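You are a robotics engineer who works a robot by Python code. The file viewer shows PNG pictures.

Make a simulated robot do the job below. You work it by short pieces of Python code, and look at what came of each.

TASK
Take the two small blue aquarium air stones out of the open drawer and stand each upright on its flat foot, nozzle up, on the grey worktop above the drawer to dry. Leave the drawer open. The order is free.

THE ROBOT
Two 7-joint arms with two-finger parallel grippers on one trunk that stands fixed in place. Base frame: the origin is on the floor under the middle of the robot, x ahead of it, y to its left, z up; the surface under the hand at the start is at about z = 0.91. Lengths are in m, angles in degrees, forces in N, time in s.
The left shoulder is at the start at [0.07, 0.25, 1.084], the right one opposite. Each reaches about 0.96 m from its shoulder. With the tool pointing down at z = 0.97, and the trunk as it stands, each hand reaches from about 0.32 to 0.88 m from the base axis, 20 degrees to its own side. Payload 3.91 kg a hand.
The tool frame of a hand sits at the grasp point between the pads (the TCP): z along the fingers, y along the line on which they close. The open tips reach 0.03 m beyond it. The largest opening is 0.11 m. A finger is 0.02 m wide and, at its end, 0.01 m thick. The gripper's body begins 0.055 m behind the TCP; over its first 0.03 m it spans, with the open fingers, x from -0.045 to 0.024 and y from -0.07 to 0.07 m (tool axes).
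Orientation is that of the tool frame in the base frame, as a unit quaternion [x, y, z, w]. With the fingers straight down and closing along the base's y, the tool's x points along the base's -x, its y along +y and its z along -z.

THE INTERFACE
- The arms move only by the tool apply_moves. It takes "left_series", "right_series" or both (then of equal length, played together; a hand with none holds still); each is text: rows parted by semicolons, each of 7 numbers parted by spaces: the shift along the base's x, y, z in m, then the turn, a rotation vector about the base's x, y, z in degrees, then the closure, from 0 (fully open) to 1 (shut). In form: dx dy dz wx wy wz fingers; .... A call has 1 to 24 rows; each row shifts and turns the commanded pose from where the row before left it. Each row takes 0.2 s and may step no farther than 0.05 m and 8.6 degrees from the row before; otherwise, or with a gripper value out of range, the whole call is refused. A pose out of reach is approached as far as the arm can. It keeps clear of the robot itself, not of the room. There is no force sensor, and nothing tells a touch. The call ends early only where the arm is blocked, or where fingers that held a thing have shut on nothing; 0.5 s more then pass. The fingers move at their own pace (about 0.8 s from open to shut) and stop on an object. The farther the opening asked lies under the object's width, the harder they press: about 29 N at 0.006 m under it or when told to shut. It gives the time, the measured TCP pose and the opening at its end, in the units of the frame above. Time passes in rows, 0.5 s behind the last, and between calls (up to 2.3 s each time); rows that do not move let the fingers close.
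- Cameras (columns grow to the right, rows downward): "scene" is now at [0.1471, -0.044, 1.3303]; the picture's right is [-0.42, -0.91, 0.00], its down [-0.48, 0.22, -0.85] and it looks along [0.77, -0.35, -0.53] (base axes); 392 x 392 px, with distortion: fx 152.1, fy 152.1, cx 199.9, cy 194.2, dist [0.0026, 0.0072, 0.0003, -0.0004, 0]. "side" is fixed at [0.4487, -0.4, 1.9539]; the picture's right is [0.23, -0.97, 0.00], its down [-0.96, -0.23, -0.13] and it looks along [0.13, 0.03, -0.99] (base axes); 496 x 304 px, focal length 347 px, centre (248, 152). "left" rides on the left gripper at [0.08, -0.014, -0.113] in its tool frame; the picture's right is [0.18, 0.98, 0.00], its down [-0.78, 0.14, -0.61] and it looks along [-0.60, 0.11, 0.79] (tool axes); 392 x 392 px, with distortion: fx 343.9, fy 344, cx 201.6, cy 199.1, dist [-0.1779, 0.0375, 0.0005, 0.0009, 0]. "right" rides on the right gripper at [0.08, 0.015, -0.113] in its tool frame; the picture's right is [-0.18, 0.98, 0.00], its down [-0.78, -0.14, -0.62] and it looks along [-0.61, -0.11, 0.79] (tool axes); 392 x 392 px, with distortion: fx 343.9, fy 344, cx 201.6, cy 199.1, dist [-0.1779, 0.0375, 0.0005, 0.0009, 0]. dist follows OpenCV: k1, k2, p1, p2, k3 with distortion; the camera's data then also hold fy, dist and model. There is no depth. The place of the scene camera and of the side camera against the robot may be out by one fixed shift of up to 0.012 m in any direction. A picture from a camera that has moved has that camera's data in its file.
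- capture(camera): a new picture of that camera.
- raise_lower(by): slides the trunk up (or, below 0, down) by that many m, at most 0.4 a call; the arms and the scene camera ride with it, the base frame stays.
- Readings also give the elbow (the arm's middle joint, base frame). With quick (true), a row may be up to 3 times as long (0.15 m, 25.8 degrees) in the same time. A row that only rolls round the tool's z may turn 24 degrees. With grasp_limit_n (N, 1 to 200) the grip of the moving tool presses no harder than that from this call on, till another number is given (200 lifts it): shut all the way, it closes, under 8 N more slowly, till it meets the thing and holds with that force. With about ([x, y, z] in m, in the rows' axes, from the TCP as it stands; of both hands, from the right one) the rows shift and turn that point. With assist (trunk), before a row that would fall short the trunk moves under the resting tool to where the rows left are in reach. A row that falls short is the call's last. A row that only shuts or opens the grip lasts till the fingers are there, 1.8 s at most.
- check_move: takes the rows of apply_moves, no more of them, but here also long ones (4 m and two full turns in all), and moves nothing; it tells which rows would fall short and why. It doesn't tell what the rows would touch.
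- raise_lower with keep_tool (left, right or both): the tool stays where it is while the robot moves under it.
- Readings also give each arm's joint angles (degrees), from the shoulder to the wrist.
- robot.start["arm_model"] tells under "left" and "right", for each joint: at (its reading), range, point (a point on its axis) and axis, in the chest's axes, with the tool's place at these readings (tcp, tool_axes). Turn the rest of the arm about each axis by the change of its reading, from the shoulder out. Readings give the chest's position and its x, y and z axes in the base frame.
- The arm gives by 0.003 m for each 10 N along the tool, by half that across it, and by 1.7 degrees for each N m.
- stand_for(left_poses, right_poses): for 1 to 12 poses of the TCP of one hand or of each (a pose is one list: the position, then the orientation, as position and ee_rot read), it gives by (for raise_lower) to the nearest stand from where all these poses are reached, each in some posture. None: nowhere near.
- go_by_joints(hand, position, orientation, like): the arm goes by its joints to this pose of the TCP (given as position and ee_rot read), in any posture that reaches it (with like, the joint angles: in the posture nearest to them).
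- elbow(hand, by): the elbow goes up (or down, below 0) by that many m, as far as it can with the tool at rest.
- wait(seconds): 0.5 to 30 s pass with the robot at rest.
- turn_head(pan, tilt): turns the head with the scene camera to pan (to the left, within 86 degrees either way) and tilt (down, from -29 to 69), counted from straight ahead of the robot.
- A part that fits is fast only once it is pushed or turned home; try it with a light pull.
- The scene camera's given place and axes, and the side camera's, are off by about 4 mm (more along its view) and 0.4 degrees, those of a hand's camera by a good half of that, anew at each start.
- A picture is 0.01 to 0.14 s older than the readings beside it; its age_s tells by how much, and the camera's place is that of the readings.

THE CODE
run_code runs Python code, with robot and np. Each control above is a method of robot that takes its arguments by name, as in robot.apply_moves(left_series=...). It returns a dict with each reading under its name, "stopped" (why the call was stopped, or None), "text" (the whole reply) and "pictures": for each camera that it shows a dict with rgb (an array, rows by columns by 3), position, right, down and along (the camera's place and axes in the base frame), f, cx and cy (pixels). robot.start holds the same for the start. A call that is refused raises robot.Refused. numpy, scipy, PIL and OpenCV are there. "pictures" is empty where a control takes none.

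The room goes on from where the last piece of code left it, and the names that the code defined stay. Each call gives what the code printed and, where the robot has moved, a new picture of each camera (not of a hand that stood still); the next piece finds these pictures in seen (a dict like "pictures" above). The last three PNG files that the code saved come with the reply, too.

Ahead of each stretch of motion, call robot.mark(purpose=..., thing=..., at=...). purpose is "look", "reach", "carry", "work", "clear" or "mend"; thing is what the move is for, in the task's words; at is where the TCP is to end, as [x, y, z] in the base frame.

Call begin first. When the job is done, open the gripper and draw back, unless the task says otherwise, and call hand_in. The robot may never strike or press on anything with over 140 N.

Request:
begin()

```text
The code runs in /workdir/runs/start0.
time: 0.0
left_position: [0.5774, 0.0179, 1.1242]
left_ee_rot: [0.0, 1.0, 0.002, 0.0]
left_width: 0.1103
left_joint angles: [99.5, 14.6, -67.7, 84.0, 97.1, -115.3, 72.8]
left_elbow: [0.4557, 0.3303, 1.1586]
right_position: [0.5584, -0.4253, 1.1983]
right_ee_rot: [0.0, 1.0, 0.001, 0.0]
right_width: 0.1101
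right_joint angles: [127.9, 56.8, -98.1, 84.3, -71.1, 115.3, -149.7]
right_elbow: [0.2583, -0.5715, 1.2289]
trunk travel left (down, up): [-0.519, 0.421]
chest position: [0.0049, -0.0018, 1.0848]
chest axes: [[1.0, 0.0, -0.004], [0.0, 1.0, 0.0014], [0.004, -0.0014, 1.0]]
head pan, tilt: [-24.7, 31.8]
at 0 s; pictures: scene, right, left, side
```

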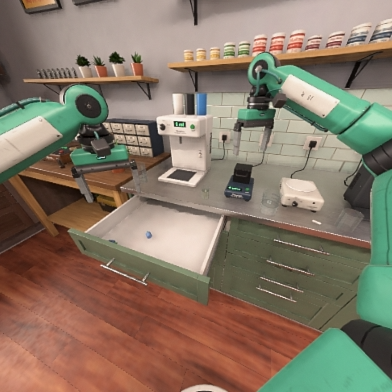

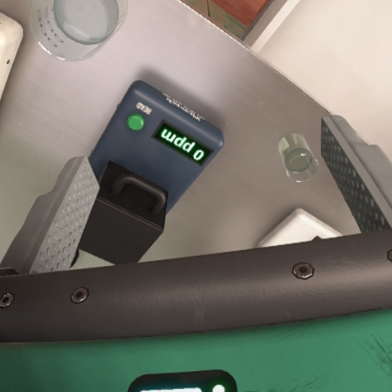

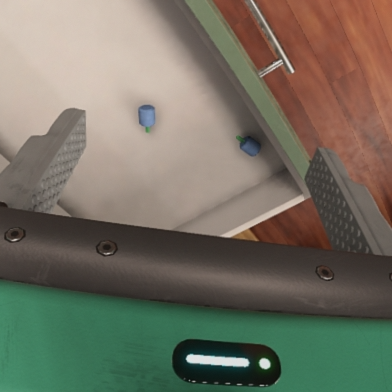

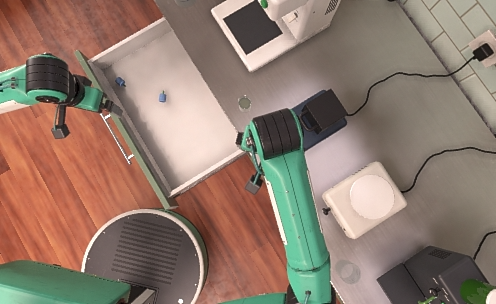

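```python
import cv2, json
from PIL import Image
from scipy.spatial.transform import Rotation as R
S=robot.start
print({k:v for k,v in S.items() if k not in('pictures','text')})
P0=S['pictures']
for k,p in P0.items():
    print(k,{a:b for a,b in p.items() if a!='rgb'}, p['rgb'].shape)
def crop(p,box,s,name):
    im=Image.fromarray(p['rgb']).crop(box); im=im.resize((im.width*s,im.height*s),Image.BICUBIC); im.save(name)
crop(P0['left'],(110,70,310,210),5,'a.png')
crop(P0['side'],(60,0,360,230),4,'b.png')
crop(P0['scene'],(50,110,290,320),5,'c.png')
```

```text
{'stopped': None, 'time': 0.0, 'left_position': [0.5774, 0.0179, 1.1242], 'left_ee_rot': [0.0, 1.0, 0.002, 0.0], 'left_width': 0.1103, 'left_joint angles': [99.5, 14.6, -67.7, 84.0, 97.1, -115.3, 72.8], 'left_elbow': [0.4557, 0.3303, 1.1586], 'right_position': [0.5584, -0.4253, 1.1983], 'right_ee_rot': [0.0, 1.0, 0.001, 0.0], 'right_width': 0.1101, 'right_joint angles': [127.9, 56.8, -98.1, 84.3, -71.1, 115.3, -149.7], 'right_elbow': [0.2583, -0.5715, 1.2289], 'trunk travel left (down, up)': [-0.519, 0.421], 'chest position': [0.0049, -0.0018, 1.0848], 'chest axes': [[1.0, 0.0, -0.004], [0.0, 1.0, 0.0014], [0.004, -0.0014, 1.0]], 'head pan, tilt': [-24.7, 31.8], 'arm_model': {'left': {'at': [99.46, 14.61, -67.66, 84.0, 97.12, -115.25, 72.78], 'range': [[-66.0, 170.0], [-23.0, 147.0], [-147.0, 147.0], [2.0, 144.0], [-164.0, 164.0], [-115.0, 115.0], [-172.0, 172.0]], 'point': [[0.0656, 0.1759, 0.0004], [0.0656, 0.2515, 0.0003], [0.1801, 0.2818, 0.0198], [0.4505, 0.3346, 0.0736], [0.5005, 0.2393, 0.1268], [0.5671, 0.0221, 0.235], [0.5675, 0.022, 0.18]], 'axis': [[0.0, -1.0, 0.0014], [-0.1683, 0.0014, 0.9857], [-0.9539, -0.2525, -0.1625], [0.2502, -0.369, -0.8951], [-0.2647, 0.8632, -0.4299], [-0.9551, -0.2961, -0.0064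], [-0.0072, 0.0016, 1.0]], 'slides': [False, False, False, False, False, False, False], 'tcp': [0.5684, 0.0218, 0.045], 'tool_axes': [[-1.0, -0.0001, -0.0072], [-0.0001, 1.0, -0.0016], [0.0072, -0.0016, -1.0]]}, 'right': {'at': [127.9, 56.83, -98.07, 84.27, -71.07, 115.33, -149.73], 'range': [[-66.0, 170.0], [-23.0, 147.0], [-147.0, 147.0], [2.0, 144.0], [-164.0, 164.0], [-115.0, 115.0], [-172.0, 172.0]], 'point': [[0.0656, -0.1729, 0.0008], [0.0656, -0.2485, 0.0009], [0.1173, -0.3489, 0.0416], [0.2525, -0.5723, 0.1446], [0.3517, -0.536, 0.2017], [0.5474, -0.4213, 0.3106], [0.5478, -0.4214, 0.2556]], 'axis': [[0.0, -1.0, 0.0014], [0.6175, -0.0011, -0.7865], [0.4303, -0.8366, 0.339], [-0.519, 0.078, 0.8512], [0.7778, 0.456, 0.4325], [-0.5037, 0.8639, -0.005], [0.007, -0.0017, -1.0]], 'slides': [False, False, False, False, False, False, False], 'tcp': [0.5487, -0.4216, 0.1206], 'tool_axes': [[-1.0, 0.0005, -0.007], [0.0005, 1.0, -0.0017], [0.007, -0.0017, -1.0]]}}}
scene {'position': array([ 0.1471, -0.044 ,  1.3303]), 'right': array([-4.177e-01, -9.086e-01,  4.000e-04]), 'down': array([-0.4825,  0.2214, -0.8475]), 'along': array([ 0.7699, -0.3542, -0.5309]), 'f': 152.1, 'cx': 199.9, 'cy': 194.2, 'fy': 152.1, 'dist': array([ 0.0026,  0.0072,  0.0003, -0.0004,  0.    ]), 'model': 'radial', 'age_s': 0.039} (392, 392, 3)
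right {'position': array([ 0.4788, -0.4103,  1.3117]), 'right': array([1.784e-01, 9.839e-01, 5.000e-04]), 'down': array([ 0.7751, -0.1409,  0.616 ]), 'along': array([ 0.6062, -0.1095, -0.7878]), 'f': 343.9, 'cx': 201.6, 'cy': 199.1, 'fy': 344.0, 'dist': array([-0.1779,  0.0375,  0.0005,  0.0009,  0.    ]), 'model': 'radial', 'age_s': 0.022} (392, 392, 3)
left {'position': array([0.4977, 0.0041, 1.2374]), 'right': array([-0.1799,  0.9837,  0.0015]), 'down': array([0.776 , 0.1409, 0.6148]), 'along': array([ 0.6046,  0.1118, -0.7887]), 'f': 343.9, 'cx': 201.6, 'cy': 199.1, 'fy': 344.0, 'dist': array([-0.1779,  0.0375,  0.0005,  0.0009,  0.    ]), 'model': 'radial', 'age_s': 0.05} (392, 392, 3)
side {'position': array([ 0.4487, -0.4   ,  1.9539]), 'right': array([ 0.2299, -0.9732,  0.    ]), 'down': array([-0.965, -0.228, -0.13 ]), 'along': array([ 0.1265,  0.0299, -0.9915]), 'f': 346.8, 'cx': 248.0, 'cy': 152.0, 'age_s': 0.041} (304, 496, 3)
at 0 s; pictures: a.png, b.png, c.png
```

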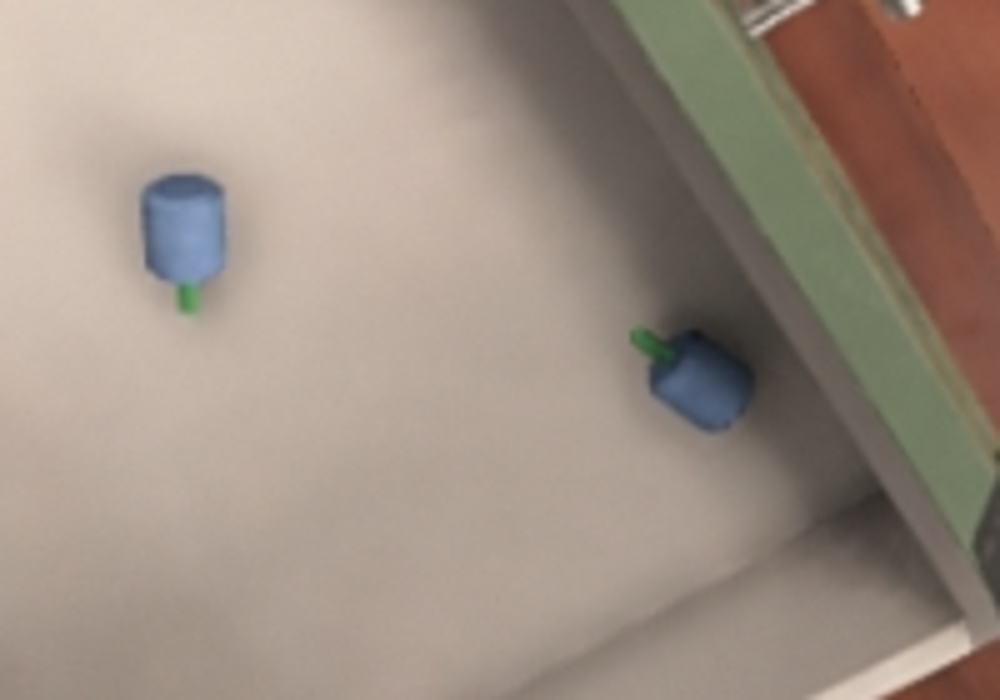

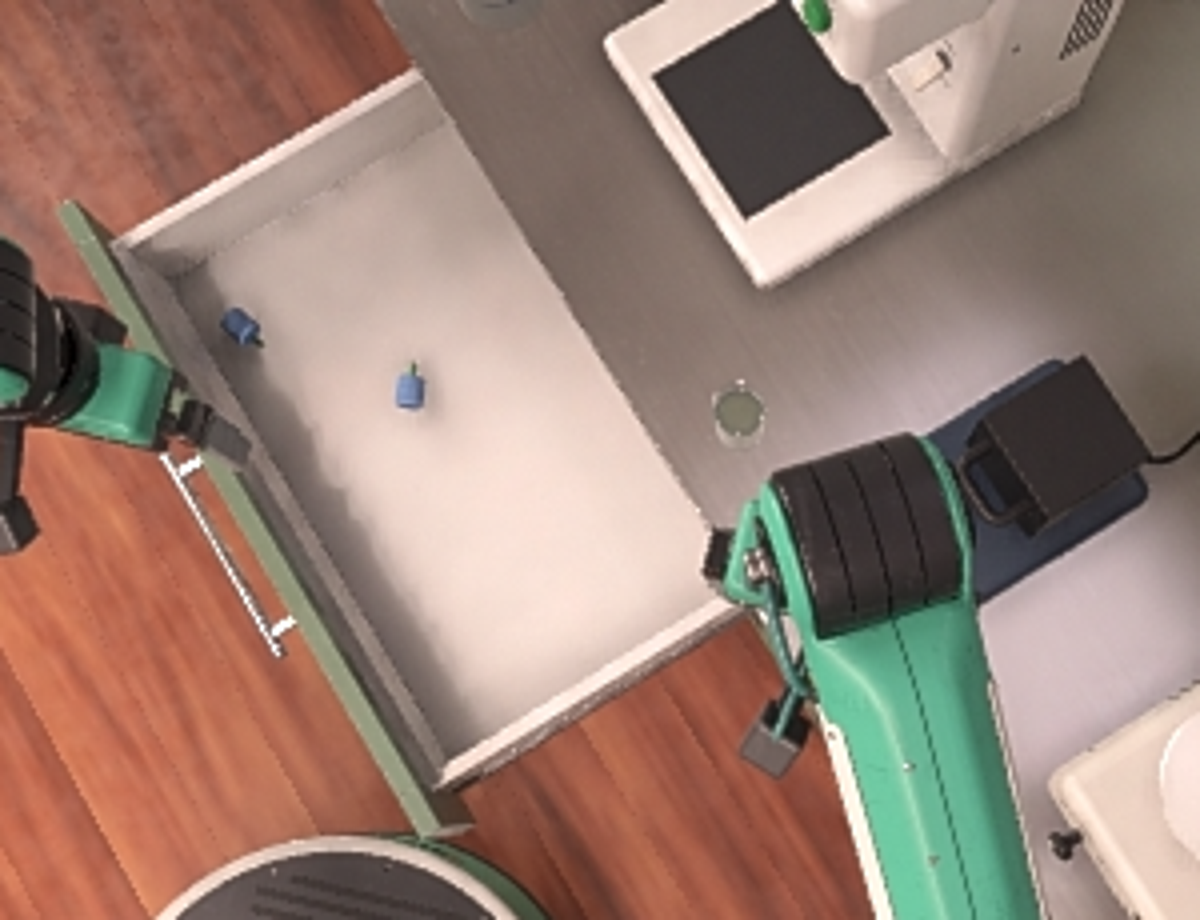

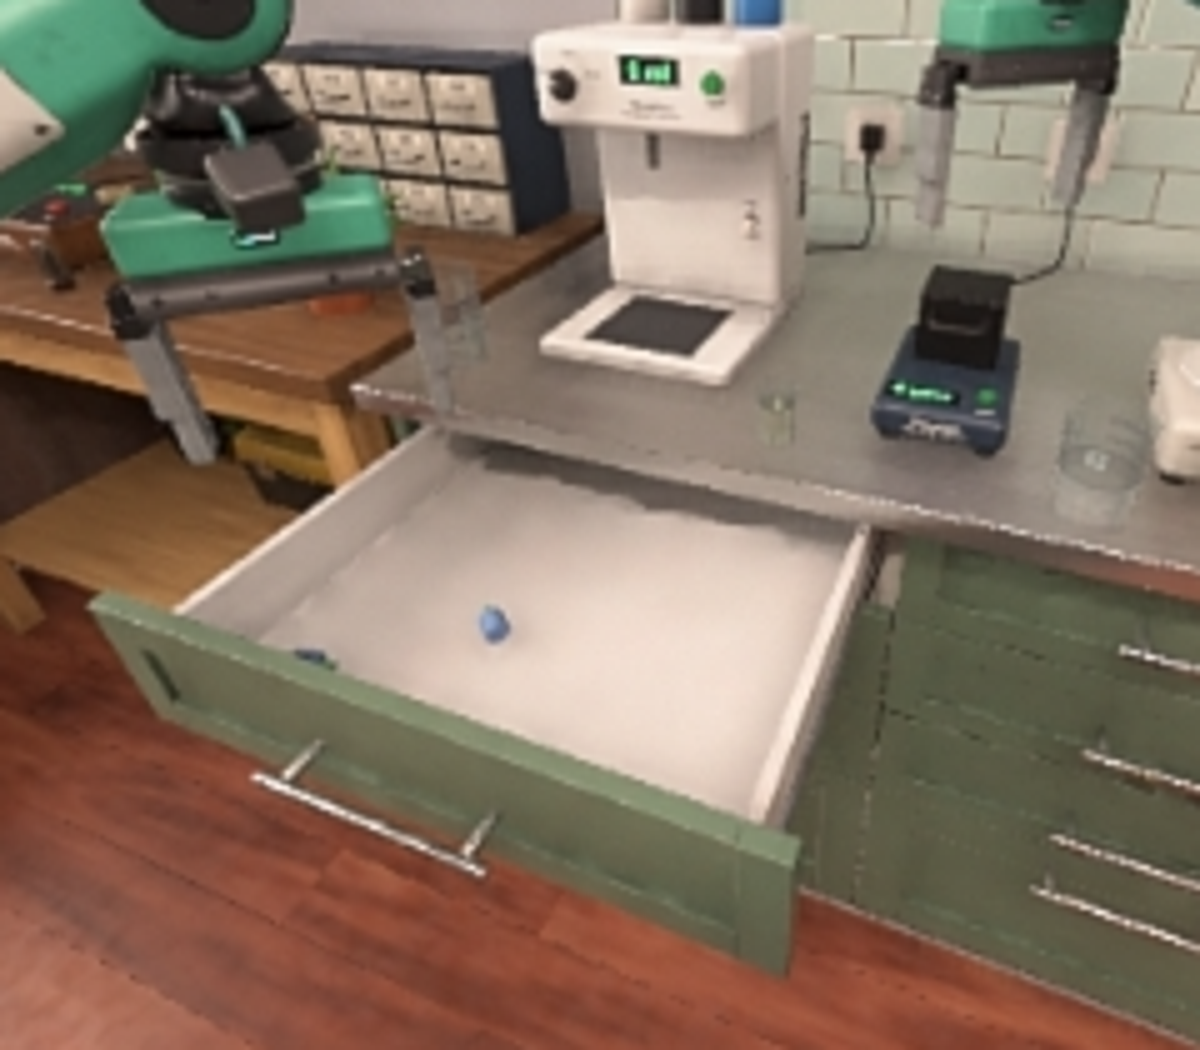

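```python
def Kd(p):
    K=np.array([[p['f'],0,p['cx']],[0,p.get('fy',p['f']),p['cy']],[0,0,1.]]); d=np.array(p.get('dist',np.zeros(5)),float); return K,d
def ray(p,u,v):
    K,d=Kd(p)
    x,y=cv2.undistortPointsIter(np.array([[[u,v]]],float),K,d,None,None,(3,100,1e-9))[0,0]
    r=x*np.array(p['right'])+y*np.array(p['down'])+np.array(p['along'])
    return np.array(p['position'],float),r/np.linalg.norm(r)
def proj(p,X):
    K,d=Kd(p); X=np.atleast_2d(X)-p['position']
    C=np.stack([X@p['right'],X@p['down'],X@p['along']],1)
    return cv2.projectPoints(C,np.zeros(3),np.zeros(3),K,d)[0][:,0]
def tri(*obs):
    A=np.zeros((3,3));b=np.zeros(3);rs=[ray(*o) for o in obs]
    for o,r in rs:
        M=np.eye(3)-np.outer(r,r);A+=M;b+=M@o
    X=np.linalg.solve(A,b)
    return X.round(4),[round(float(np.linalg.norm(np.cross(X-o,r))),4) for o,r in rs]
def onz(p,u,v,z):
    o,r=ray(p,u,v);return (o+r*(z-o[2])/r[2]).round(4)
L=lambda x,y:(P0['left'],110+x/5-.5,70+y/5-.5)
D=lambda x,y:(P0['side'],60+x/4-.5,y/4-.5)
C=lambda x,y:(P0['scene'],50+x/5-.5,110+y/5-.5)
print('A',tri(L(184,228),D(410,391),C(493,624)),tri(L(184,228),D(410,391)))
print('B',tri(L(702,381),D(240,326)))
print('A tip',tri(L(189,310),D(414,364)))
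print('B tip',tri(L(635,335),D(262,345)))
print('left wall top front',tri(L(965,632),D(120,243),C(180,610)))
print('floor corner',tri(L(880,495),D(175,280)))
print('left wall top back',tri(D(418,76),C(432,430)))
print('right wall top front',tri(D(443,778),C(760,820)))
print('front panel L',tri(D(68,205),C(97,600)))
print('front panel R',tri(D(428,835),C(790,850)))
print('disp base corner',tri(D(760,280),C(723,377)), tri(D(606,42),C(543,343)))
print('vial',tri(D(740,412),C(776,420),(P0['right'],298,160)))
for z in (0.9,0.91,0.92):
    print(z,'edge',onz(*D(380,5),z),onz(*D(565,300),z),onz(*D(705,520),z),onz(*C(357,387),z),onz(*C(870,503),z),onz(*C(1190,565),z),onz(P0['right'],180,0,z),onz(P0['right'],320,103,z))
crop(P0['side'],(130,0,330,170),6,'b.png')
crop(P0['scene'],(110,130,230,220),10,'c.png')
crop(P0['right'],(0,0,392,280),3,'a.png')
```

```text
A (array([ 0.7115, -0.0341,  0.7886]), [0.0036, 0.0042, 0.0006]) (array([ 0.7111, -0.0341,  0.7902]), [0.0039, 0.0039])
B (array([0.7349, 0.1249, 0.7857]), [0.0047, 0.0047])
A tip (array([ 0.7363, -0.0305,  0.7891]), [0.0031, 0.0031])
B tip (array([0.7216, 0.1001, 0.7901]), [0.0045, 0.0045])
left wall top front (array([0.7613, 0.2013, 0.8606]), [0.0062, 0.0088, 0.0036])
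floor corner (array([0.7636, 0.1923, 0.7842]), [0.0044, 0.0044])
left wall top back (array([ 0.949 , -0.0086,  0.8784]), [0.0118, 0.0118])
right wall top front (array([ 0.4007, -0.1626,  0.856 ]), [0.0037, 0.0037])
front panel L (array([0.7813, 0.2519, 0.8771]), [0.0004, 0.0004])
front panel R (array([ 0.3598, -0.1661,  0.8844]), [0.0003, 0.0003])
disp base corner (array([ 0.8262, -0.3179,  0.9331]), [0.0034, 0.0034]) (array([ 0.9867, -0.1563,  0.9357]), [0.0028, 0.0028])
vial (array([ 0.722 , -0.3288,  0.9364]), [0.0044, 0.0062, 0.004])
0.9 edge [0.9959 0.0416 0.9   ] [ 0.7891 -0.1663  0.9   ] [ 0.6427 -0.3152  0.9   ] [1.0329 0.0492 0.9   ] [ 0.6019 -0.3719  0.9   ] [ 0.4223 -0.5667  0.9   ] [ 0.5192 -0.4416  0.9   ] [ 0.6685 -0.29    0.9   ]
0.91 edge [0.9907 0.0374 0.91  ] [ 0.7858 -0.1685  0.91  ] [ 0.6409 -0.316   0.91  ] [1.0123 0.047  0.91  ] [ 0.5913 -0.3643  0.91  ] [ 0.4159 -0.5545  0.91  ] [ 0.5182 -0.4408  0.91  ] [ 0.6639 -0.2929  0.91  ]
0.92 edge [0.9855 0.0332 0.92  ] [ 0.7826 -0.1707  0.92  ] [ 0.639  -0.3168  0.92  ] [0.9918 0.0449 0.92  ] [ 0.5807 -0.3567  0.92  ] [ 0.4095 -0.5424  0.92  ] [ 0.5172 -0.44    0.92  ] [ 0.6593 -0.2958  0.92  ]
at 0 s; pictures: b.png, c.png, a.png
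```

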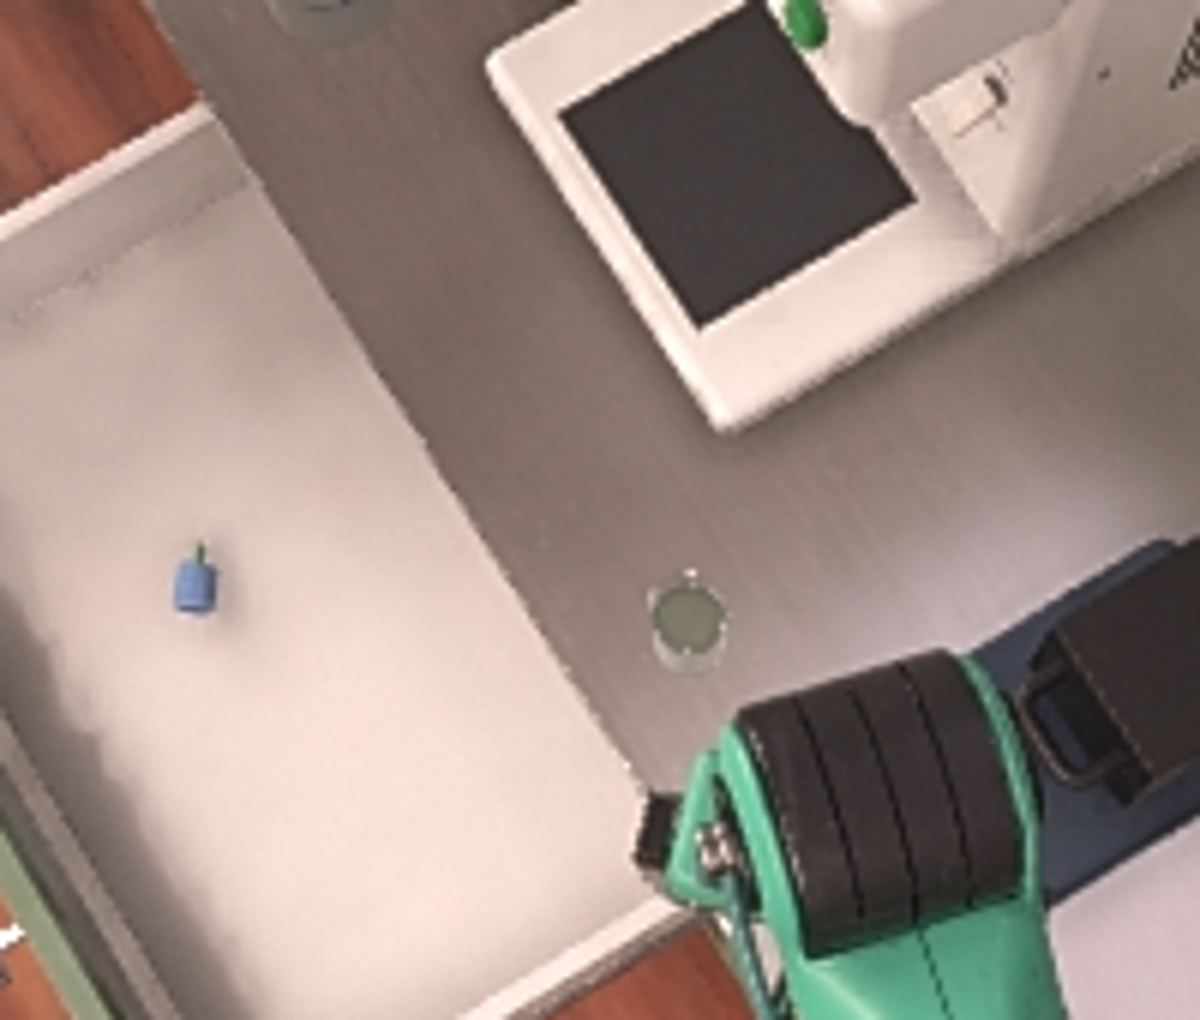

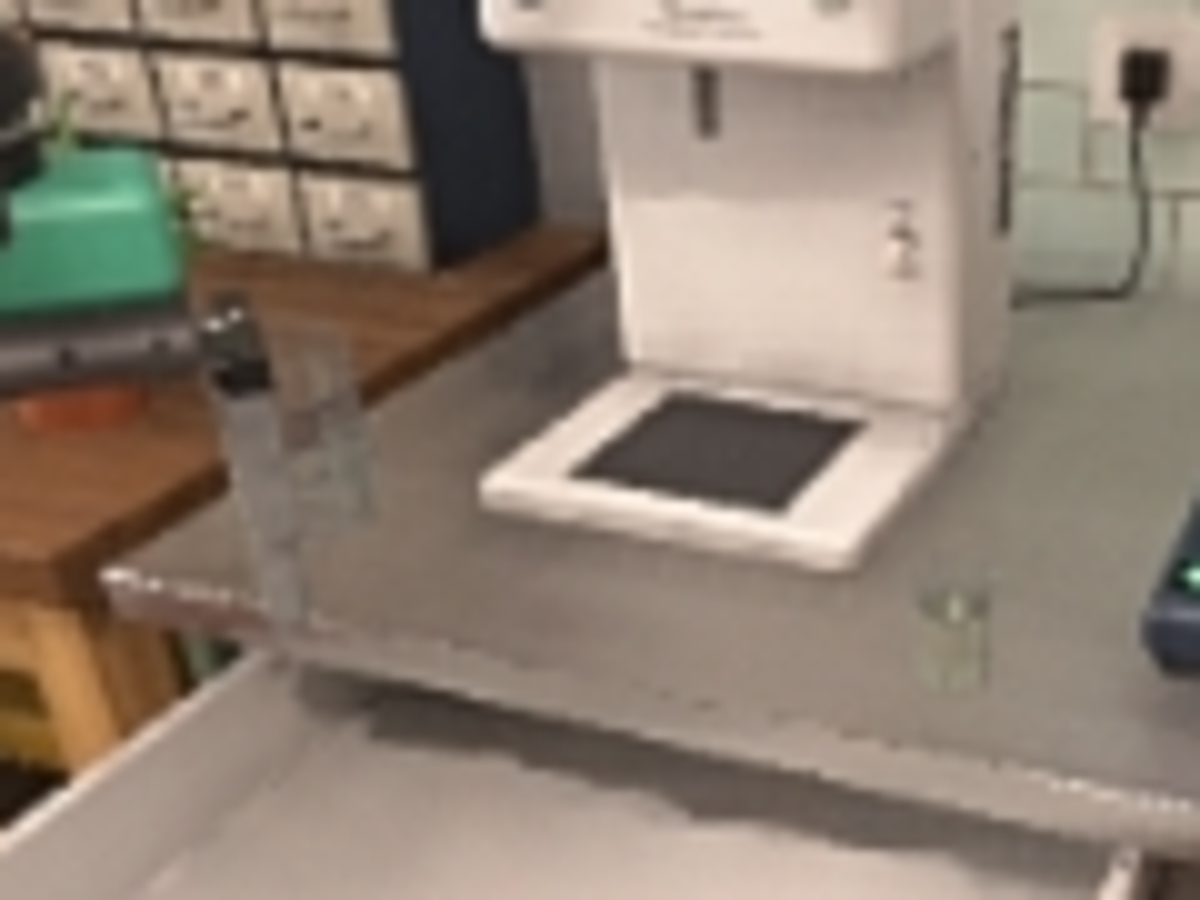

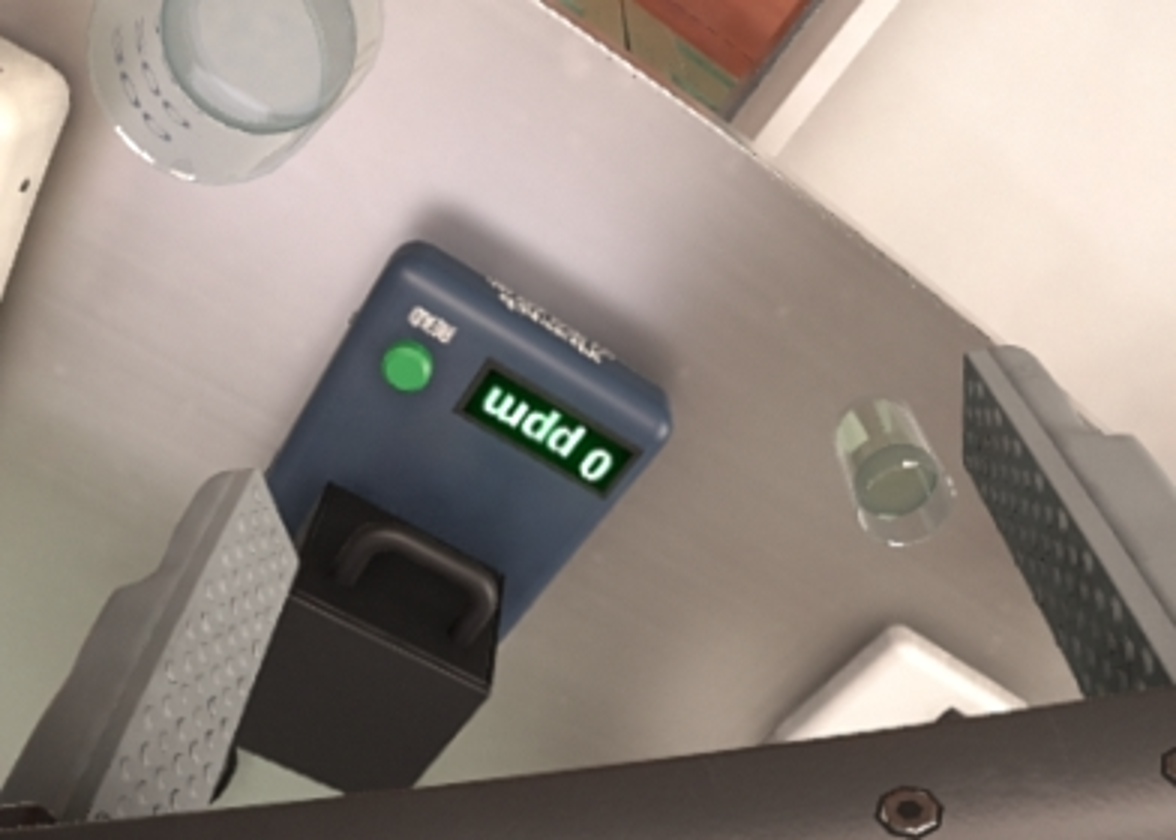

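```python
def cap(c,n=4):
    ps=[robot.capture(camera=c)['pictures'][c] for i in range(n)]
    p=dict(ps[-1]); p['rgb']=np.mean([q['rgb'] for q in ps],0).round().astype(np.uint8); return p
P1={c:cap(c) for c in ('left','side','scene','right')}
def crop(p,box,s,name,pts=None,segs=None,gam=1):
    a=(255*(p['rgb']/255.)**gam).astype(np.uint8)
    im=Image.fromarray(a).crop(box); im=np.array(im.resize((im.width*s,im.height*s),Image.BICUBIC))
    f=lambda X:((proj(p,X)+.5-np.array(box[:2]))*s)
    if segs is not None:
        for A,B in segs:
            q=f(np.linspace(A,B,12)); cv2.polylines(im,[q.round().astype(np.int32)],False,(255,255,0),1,cv2.LINE_AA)
    if pts is not None:
        for q in f(np.array(pts)): cv2.circle(im,tuple(int(round(x)) for x in q),2,(255,0,0),-1)
    Image.fromarray(im).save(name)
crop(P1['side'],(70,35,180,125),11,'a.png',gam=.8)
crop(P1['scene'],(55,85,155,210),9,'b.png',gam=.7)
crop(P1['side'],(0,45,130,150),9,'c.png',gam=.7)
```

```text
at 0 s; pictures: a.png, b.png, c.png
```

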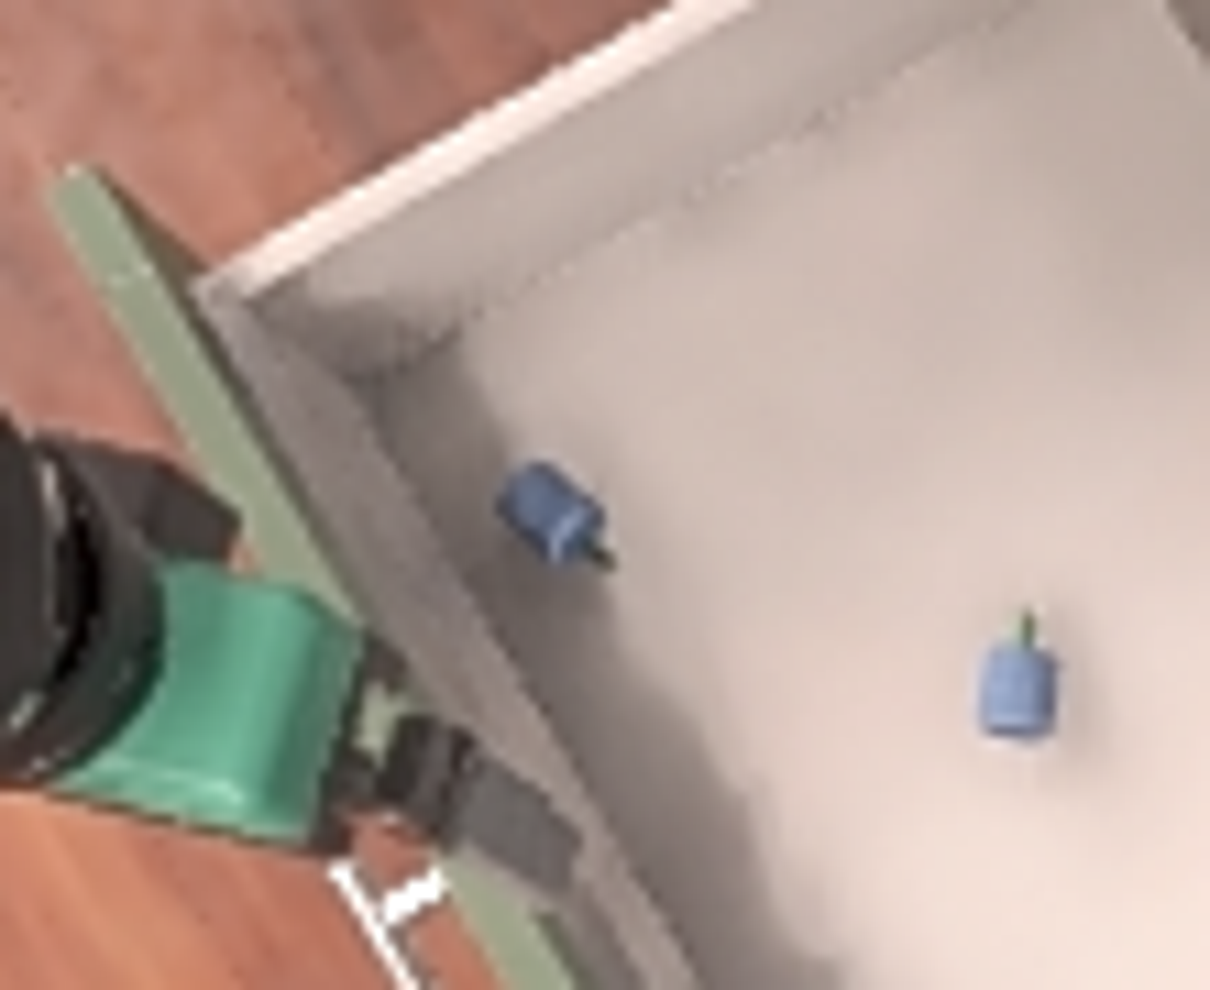

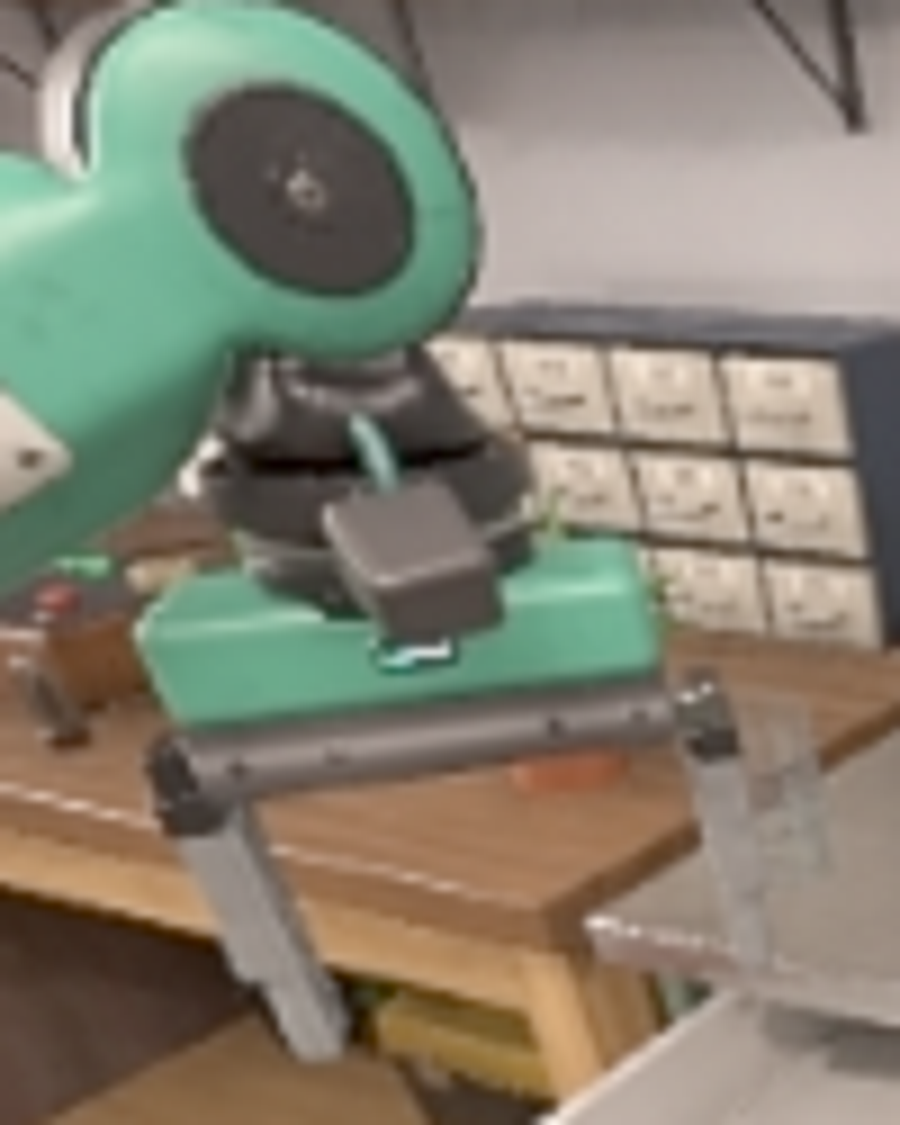

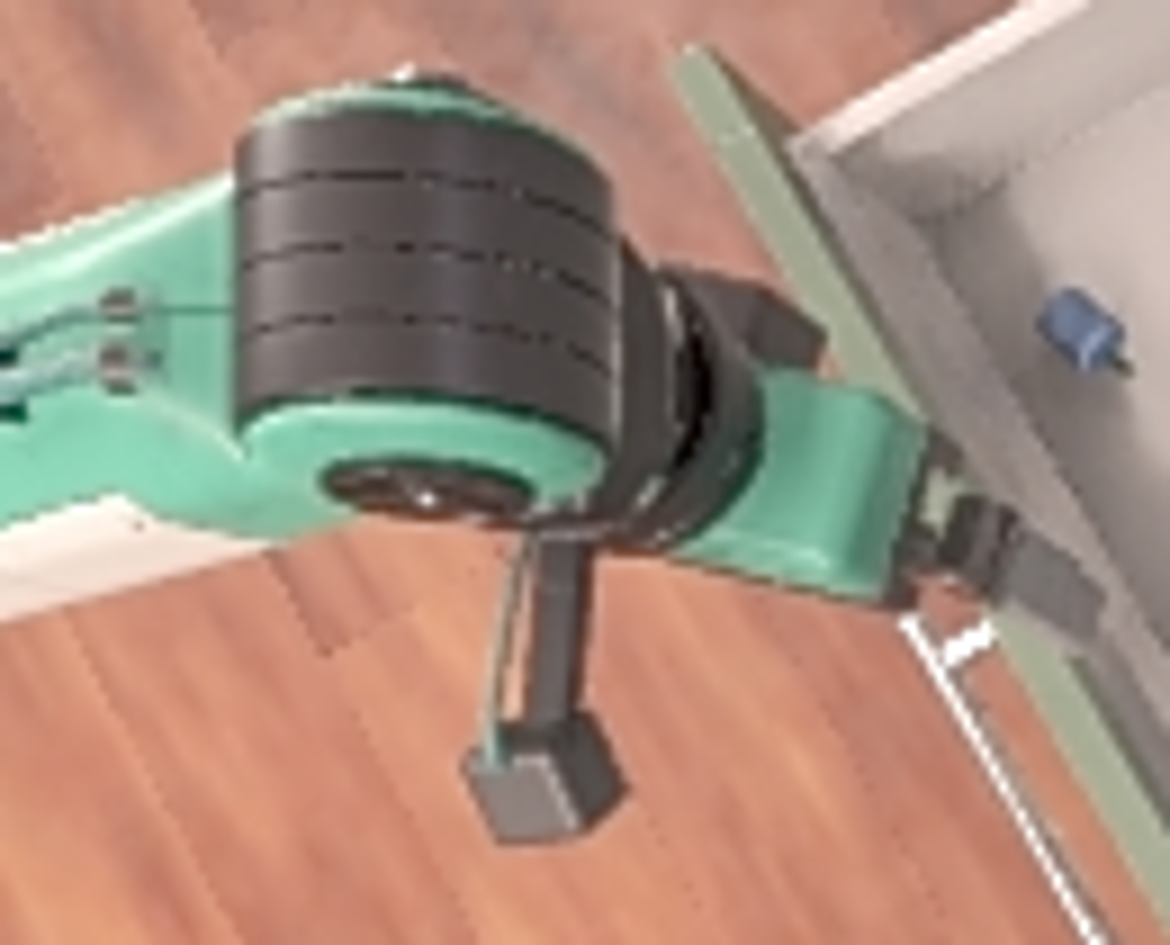

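```python
import itertools
def boxsegs(lo,hi,Rm=np.eye(3),t=np.zeros(3)):
    cs=list(itertools.product(*zip(lo,hi)));sg=[]
    for a,b in itertools.combinations(cs,2):
        if sum(x!=y for x,y in zip(a,b))==1: sg.append((Rm@np.array(a)+t,Rm@np.array(b)+t))
    return sg
def gripboxes(w):
    h=w/2
    return [((-.01,h,0.005),(.01,h+.01,.03)),((-.01,-h-.01,0.005),(.01,-h,.03)),
            ((-.01,h,-.055),(.01,h+.015,.005)),((-.01,-h-.015,-.055),(.01,-h,.005)),
            ((-.024,-.064,-.11),(.024,.064,-.055)),((-.045,-.02,-.11),(-.024,.02,-.06))]
def gsegs(pos,q,w):
    Rm=R.from_quat(q).as_matrix()
    return sum([boxsegs(lo,hi,Rm,np.array(pos)) for lo,hi in gripboxes(w)],[])
gl=gsegs(S['left_position'],S['left_ee_rot'],.11); gr=gsegs(S['right_position'],S['right_ee_rot'],.11)
crop(P1['scene'],(55,115,155,210),10,'a.png',gam=.7,segs=gl)
crop(P1['side'],(20,45,140,150),9,'b.png',gam=.7,segs=gl)
crop(P1['left'],(0,0,392,300),3,'c.png',gam=.7,segs=gl[:24]+[(np.array(S['left_position'])+[-.024,-.04,.055],np.array(S['left_position'])+[-.024,.04,.055])])
```

```text
at 0 s; pictures: a.png, b.png, c.png
```

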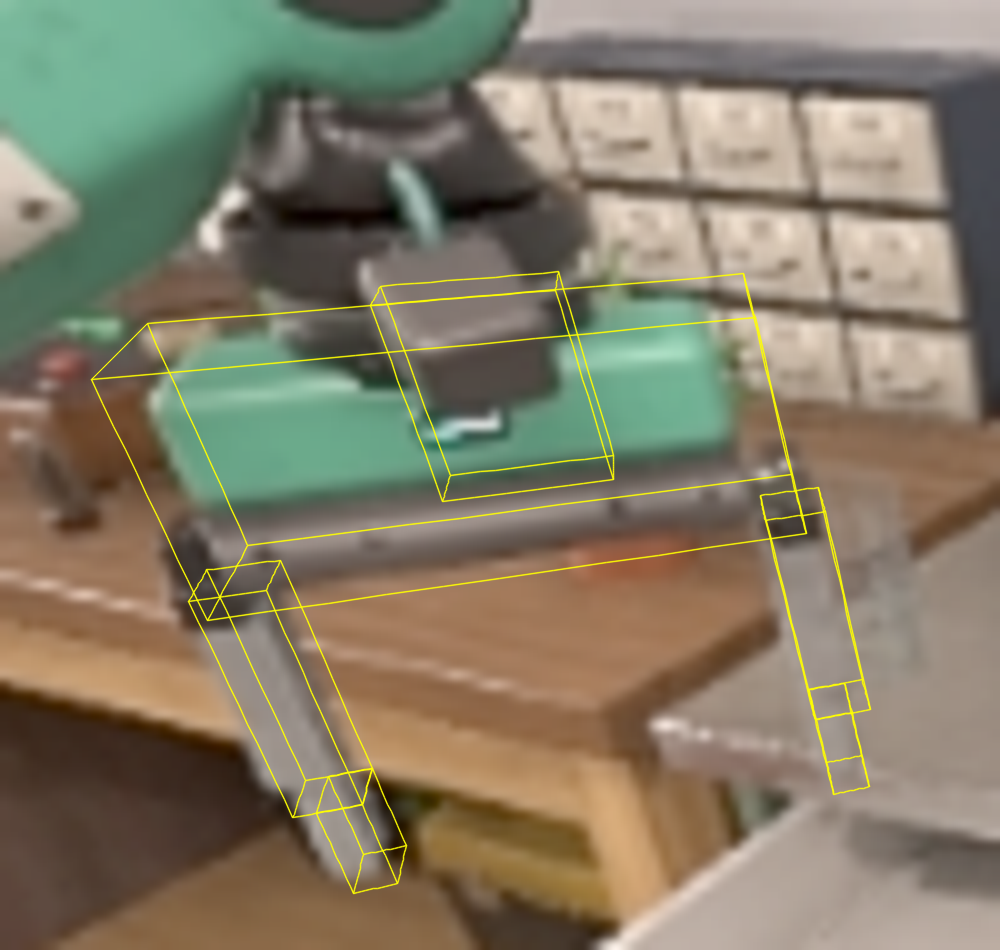

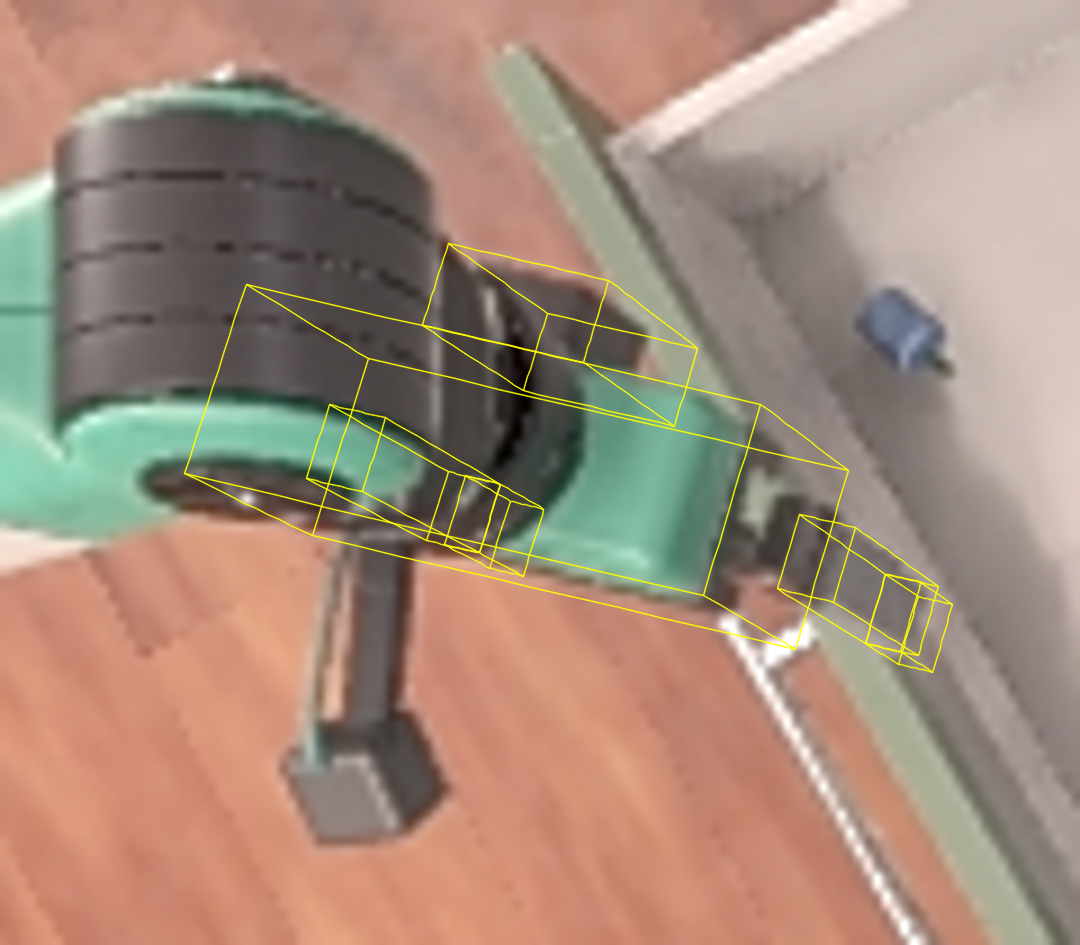

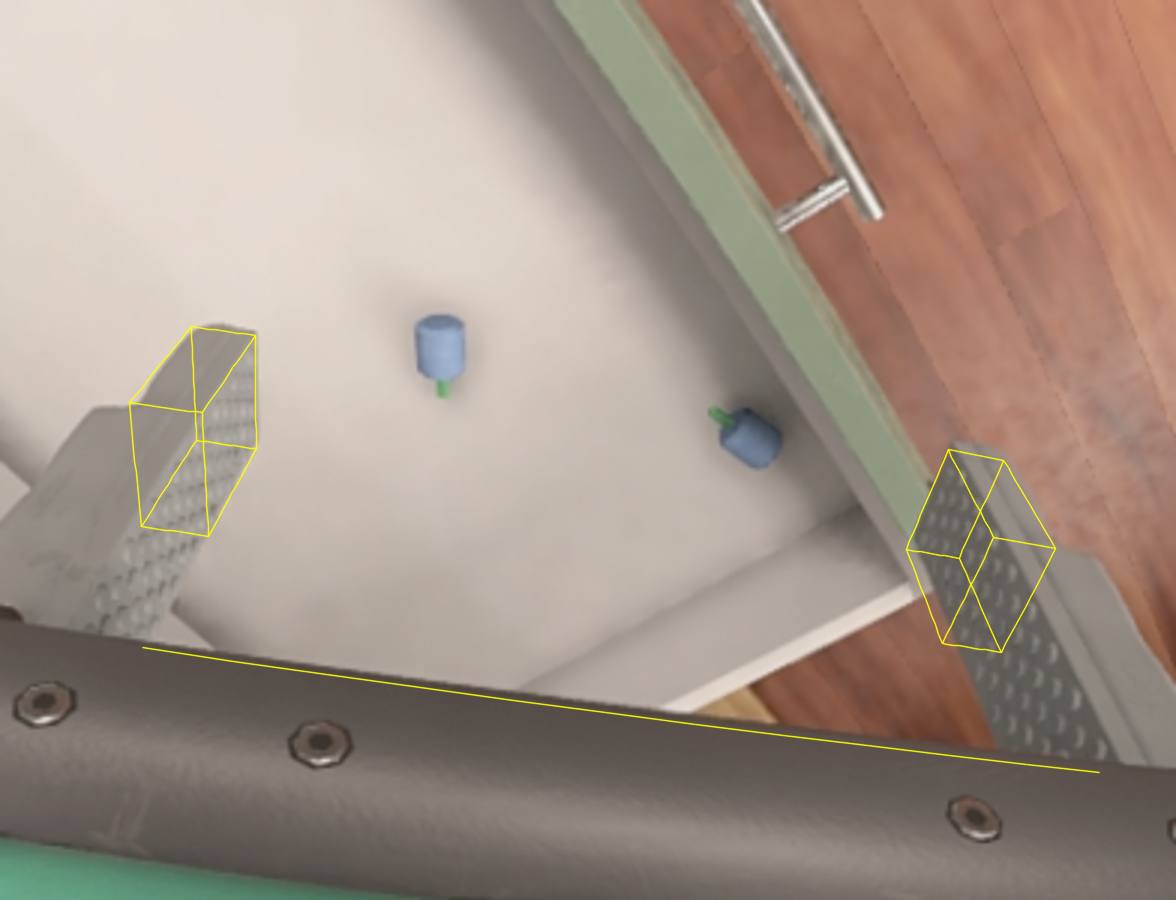

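```python
from scipy.optimize import least_squares
def adj(p,x):
    q=dict(p);Rr=R.from_rotvec(x[3:6]).as_matrix()
    q['position']=np.array(p['position'])+x[:3]
    for k in('right','down','along'): q[k]=Rr@np.array(p[k])
    return q
cv=lambda x,y,x0,y0,s:(x0+x/s-.5,y0+y/s-.5)
l3=lambda x,y:('left',)+cv(x,y,0,0,3); l5=lambda x,y:('left',)+cv(x,y,110,70,5)
d11=lambda x,y:('side',)+cv(x,y,70,35,11); d4=lambda x,y:('side',)+cv(x,y,60,0,4); d6=lambda x,y:('side',)+cv(x,y,130,0,6); d9=lambda x,y:('side',)+cv(x,y,20,45,9)
c5=lambda x,y:('scene',)+cv(x,y,50,110,5); c10=lambda x,y:('scene',)+cv(x,y,110,130,10); cg=lambda x,y:('scene',)+cv(x,y,55,115,10)
r3=lambda x,y:('right',)+cv(x,y,0,0,3)
names=['yaw','nf','ul','ur','zf','zt','npn','zp','ne','zw']
g0=np.array([np.pi/4,.396,.68,.17,.778,.86,.384,.88,.675,.91])
def lines(g):
    yaw,nf,ul,ur,zf,zt,npn,zp,ne,zw=g
    U=np.array([np.cos(yaw),np.sin(yaw),0]);N=np.array([np.sin(yaw),-np.cos(yaw),0]);Z=np.array([0,0,1.])
    return [(nf*N+zt*Z,U,[l3(525,0),l3(905,585),l5(563,0),l5(880,485),d11(245,299),d4(441,772)]),
     (nf*N+zf*Z,U,[d11(350,382),d11(698,985)]),
     (ul*U+zt*Z,N,[l3(905,585),l3(663,707),d11(245,299),d11(755,2),c5(187,612),c5(440,433)]),
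     (ul*U+zf*Z,N,[l3(858,507),l3(520,688),d11(350,382),d11(1040,0),d11(820,122)]),
     (ur*U+zt*Z,N,[d4(441,772),d4(720,598),r3(768,158),r3(898,0),c5(750,820),c5(860,526)]),
     (npn*N+zp*Z,U,[l3(555,0),l3(915,535),d11(88,165),d11(358,625),c5(105,592),c5(797,842)]),
     (ne*N+zw*Z,U,[d6(143,0),d6(425,442),d6(645,790),r3(540,0),r3(750,148),r3(990,342),c10(105,573),c10(1190,810),c5(1190,565)])]
ptsobs=[[l5(184,228),d11(1018,692),c5(493,624)],[l5(702,381),d11(552,513)],
  [l3(877,215),d11(340,870),c5(254,777)],[d4(281,654),c5(482,873)],
  [d6(560,115),c10(572,473)],[d6(700,328),c10(782,512)],[d6(917,200),c10(866,422)]]
Lp=np.array(S['left_position'])
known=[(Lp+[0,.06,-.03],cg(355,872)),(Lp+[0,-.064,-.03],d9(918,622))]
cams=['left','right','side','scene']
sig=np.array([[.0015]*3+[.004]*3]*2+[[.008]*3+[.007]*3]*2)
def res(x):
    cc={c:adj(P1[c],x[10+6*i:16+6*i]) for i,c in enumerate(cams)};r=[]
    for A,d,obs in lines(x[:10]):
        for c,u,v in obs:
            o,rr=ray(cc[c],u,v);n=np.cross(A-o,d);n/=np.linalg.norm(n);r.append(rr@n*cc[c]['f']/.6)
    for j,obs in enumerate(ptsobs):
        for c,u,v in obs: r+=list((proj(cc[c],x[34+3*j:37+3*j])[0]-[u,v])/.5)
    for X,(c,u,v) in known: r+=list((proj(cc[c],X)[0]-[u,v])/.8)
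    r+=[(x[36]-x[4]-.0113)/.0005,(x[39]-x[4]-.0113)/.0005]
    return np.r_[r,x[10:34]/sig.ravel()]
x0=np.r_[g0,np.zeros(24),np.concatenate([tri(*[(P1[c],u,v) for c,u,v in o])[0] for o in ptsobs])]
sol=least_squares(res,x0,loss='soft_l1',x_scale=.01,diff_step=None)
x=sol.x; sd=np.sqrt(np.diag(np.linalg.inv(sol.jac.T@sol.jac)))
print(dict(zip(names,zip(x[:10].round(4),sd[:10].round(4)))),np.degrees(x[0]));print(x[10:34].reshape(4,6).round(4));print(x[34:].reshape(-1,3).round(4));print(sol.fun.round(1))
G=dict(zip(names,x[:10]));yaw=x[0];U=np.array([np.cos(yaw),np.sin(yaw),0]);N=np.array([np.sin(yaw),-np.cos(yaw),0]);Z=np.array([0,0,1.])
CX={c:x[10+6*i:16+6*i] for i,c in enumerate(cams)}
A0,B0=x[34:37],x[37:40]
for X in x[34:].reshape(-1,3): print(round(X@U,4),round(X@N,4))
```

```text
{'yaw': (np.float64(0.7863), np.float64(0.0036)), 'nf': (np.float64(0.3975), np.float64(0.0021)), 'ul': (np.float64(0.6812), np.float64(0.0047)), 'ur': (np.float64(0.1724), np.float64(0.0027)), 'zf': (np.float64(0.7713), np.float64(0.0048)), 'zt': (np.float64(0.8476), np.float64(0.0042)), 'npn': (np.float64(0.384), np.float64(0.0021)), 'zp': (np.float64(0.8811), np.float64(0.0051)), 'ne': (np.float64(0.6772), np.float64(0.0022)), 'zw': (np.float64(0.9158), np.float64(0.005))} 45.052611695126075
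[[ 0.0006 -0.      0.0005  0.0005 -0.0008 -0.0013]
 [-0.0003 -0.0002 -0.0001 -0.0011  0.0009  0.0031]
 [-0.0026 -0.0023 -0.003  -0.0021  0.0014 -0.0039]
 [ 0.0037 -0.0044 -0.0041 -0.0004 -0.0012  0.0006]]
[[ 7.122e-01 -3.680e-02  7.826e-01]
 [ 7.346e-01  1.219e-01  7.826e-01]
 [ 6.038e-01  1.382e-01  8.163e-01]
 [ 4.662e-01 -2.000e-04  8.144e-01]
 [ 9.580e-01 -2.062e-01  9.458e-01]
 [ 8.641e-01 -3.014e-01  9.435e-01]
 [ 9.560e-01 -3.936e-01  9.437e-01]]
[-1.6  2.7 -0.2  0.1 -0.   0.8  0.5 -0.6  0.1 -0.5  0.1 -0.2 -0.2  1.7
  0.3 -0.4 -0.9  1.1  0.5  0.3 -0.3  0.7 -0.9  0.6 -0.3  1.  -4.2  0.1
  0.   0.3 -0.1 -0.6  0.1  0.3  0.1 -1.1  1.  -0.1 -0.5  0.6 -0.3  0.1
  0.  -0.1 -0.5  1.9 -0.   0.1 -0.   0.2  0.5  0.1  0.5  0.1  0.9 -0.1
 -0.1 -0.1  0.2  0.   0.2  0.1 -0.5 -0.1  0.   0.  -0.1 -0.  -0.1 -0.1
  0.4  0.1  0.  -0.3  0.3 -0.   0.1 -0.   0.4 -0.   0.3  0.1 -0.2 -0.3
 -0.2 -0.1 -0.1 -0.3  0.2  0.8 -0.3 -0.3 -0.4 -0.3  0.2 -0.6  0.5 -0.5
 -0.5 -0.1 -0.2  0.1]
0.4771 0.5301
0.6052 0.4338
0.5244 0.3297
0.3292 0.33
0.5308 0.8237
0.3971 0.8245
0.3968 0.9547
at 0 s; pictures: none, as the robot has not moved
```

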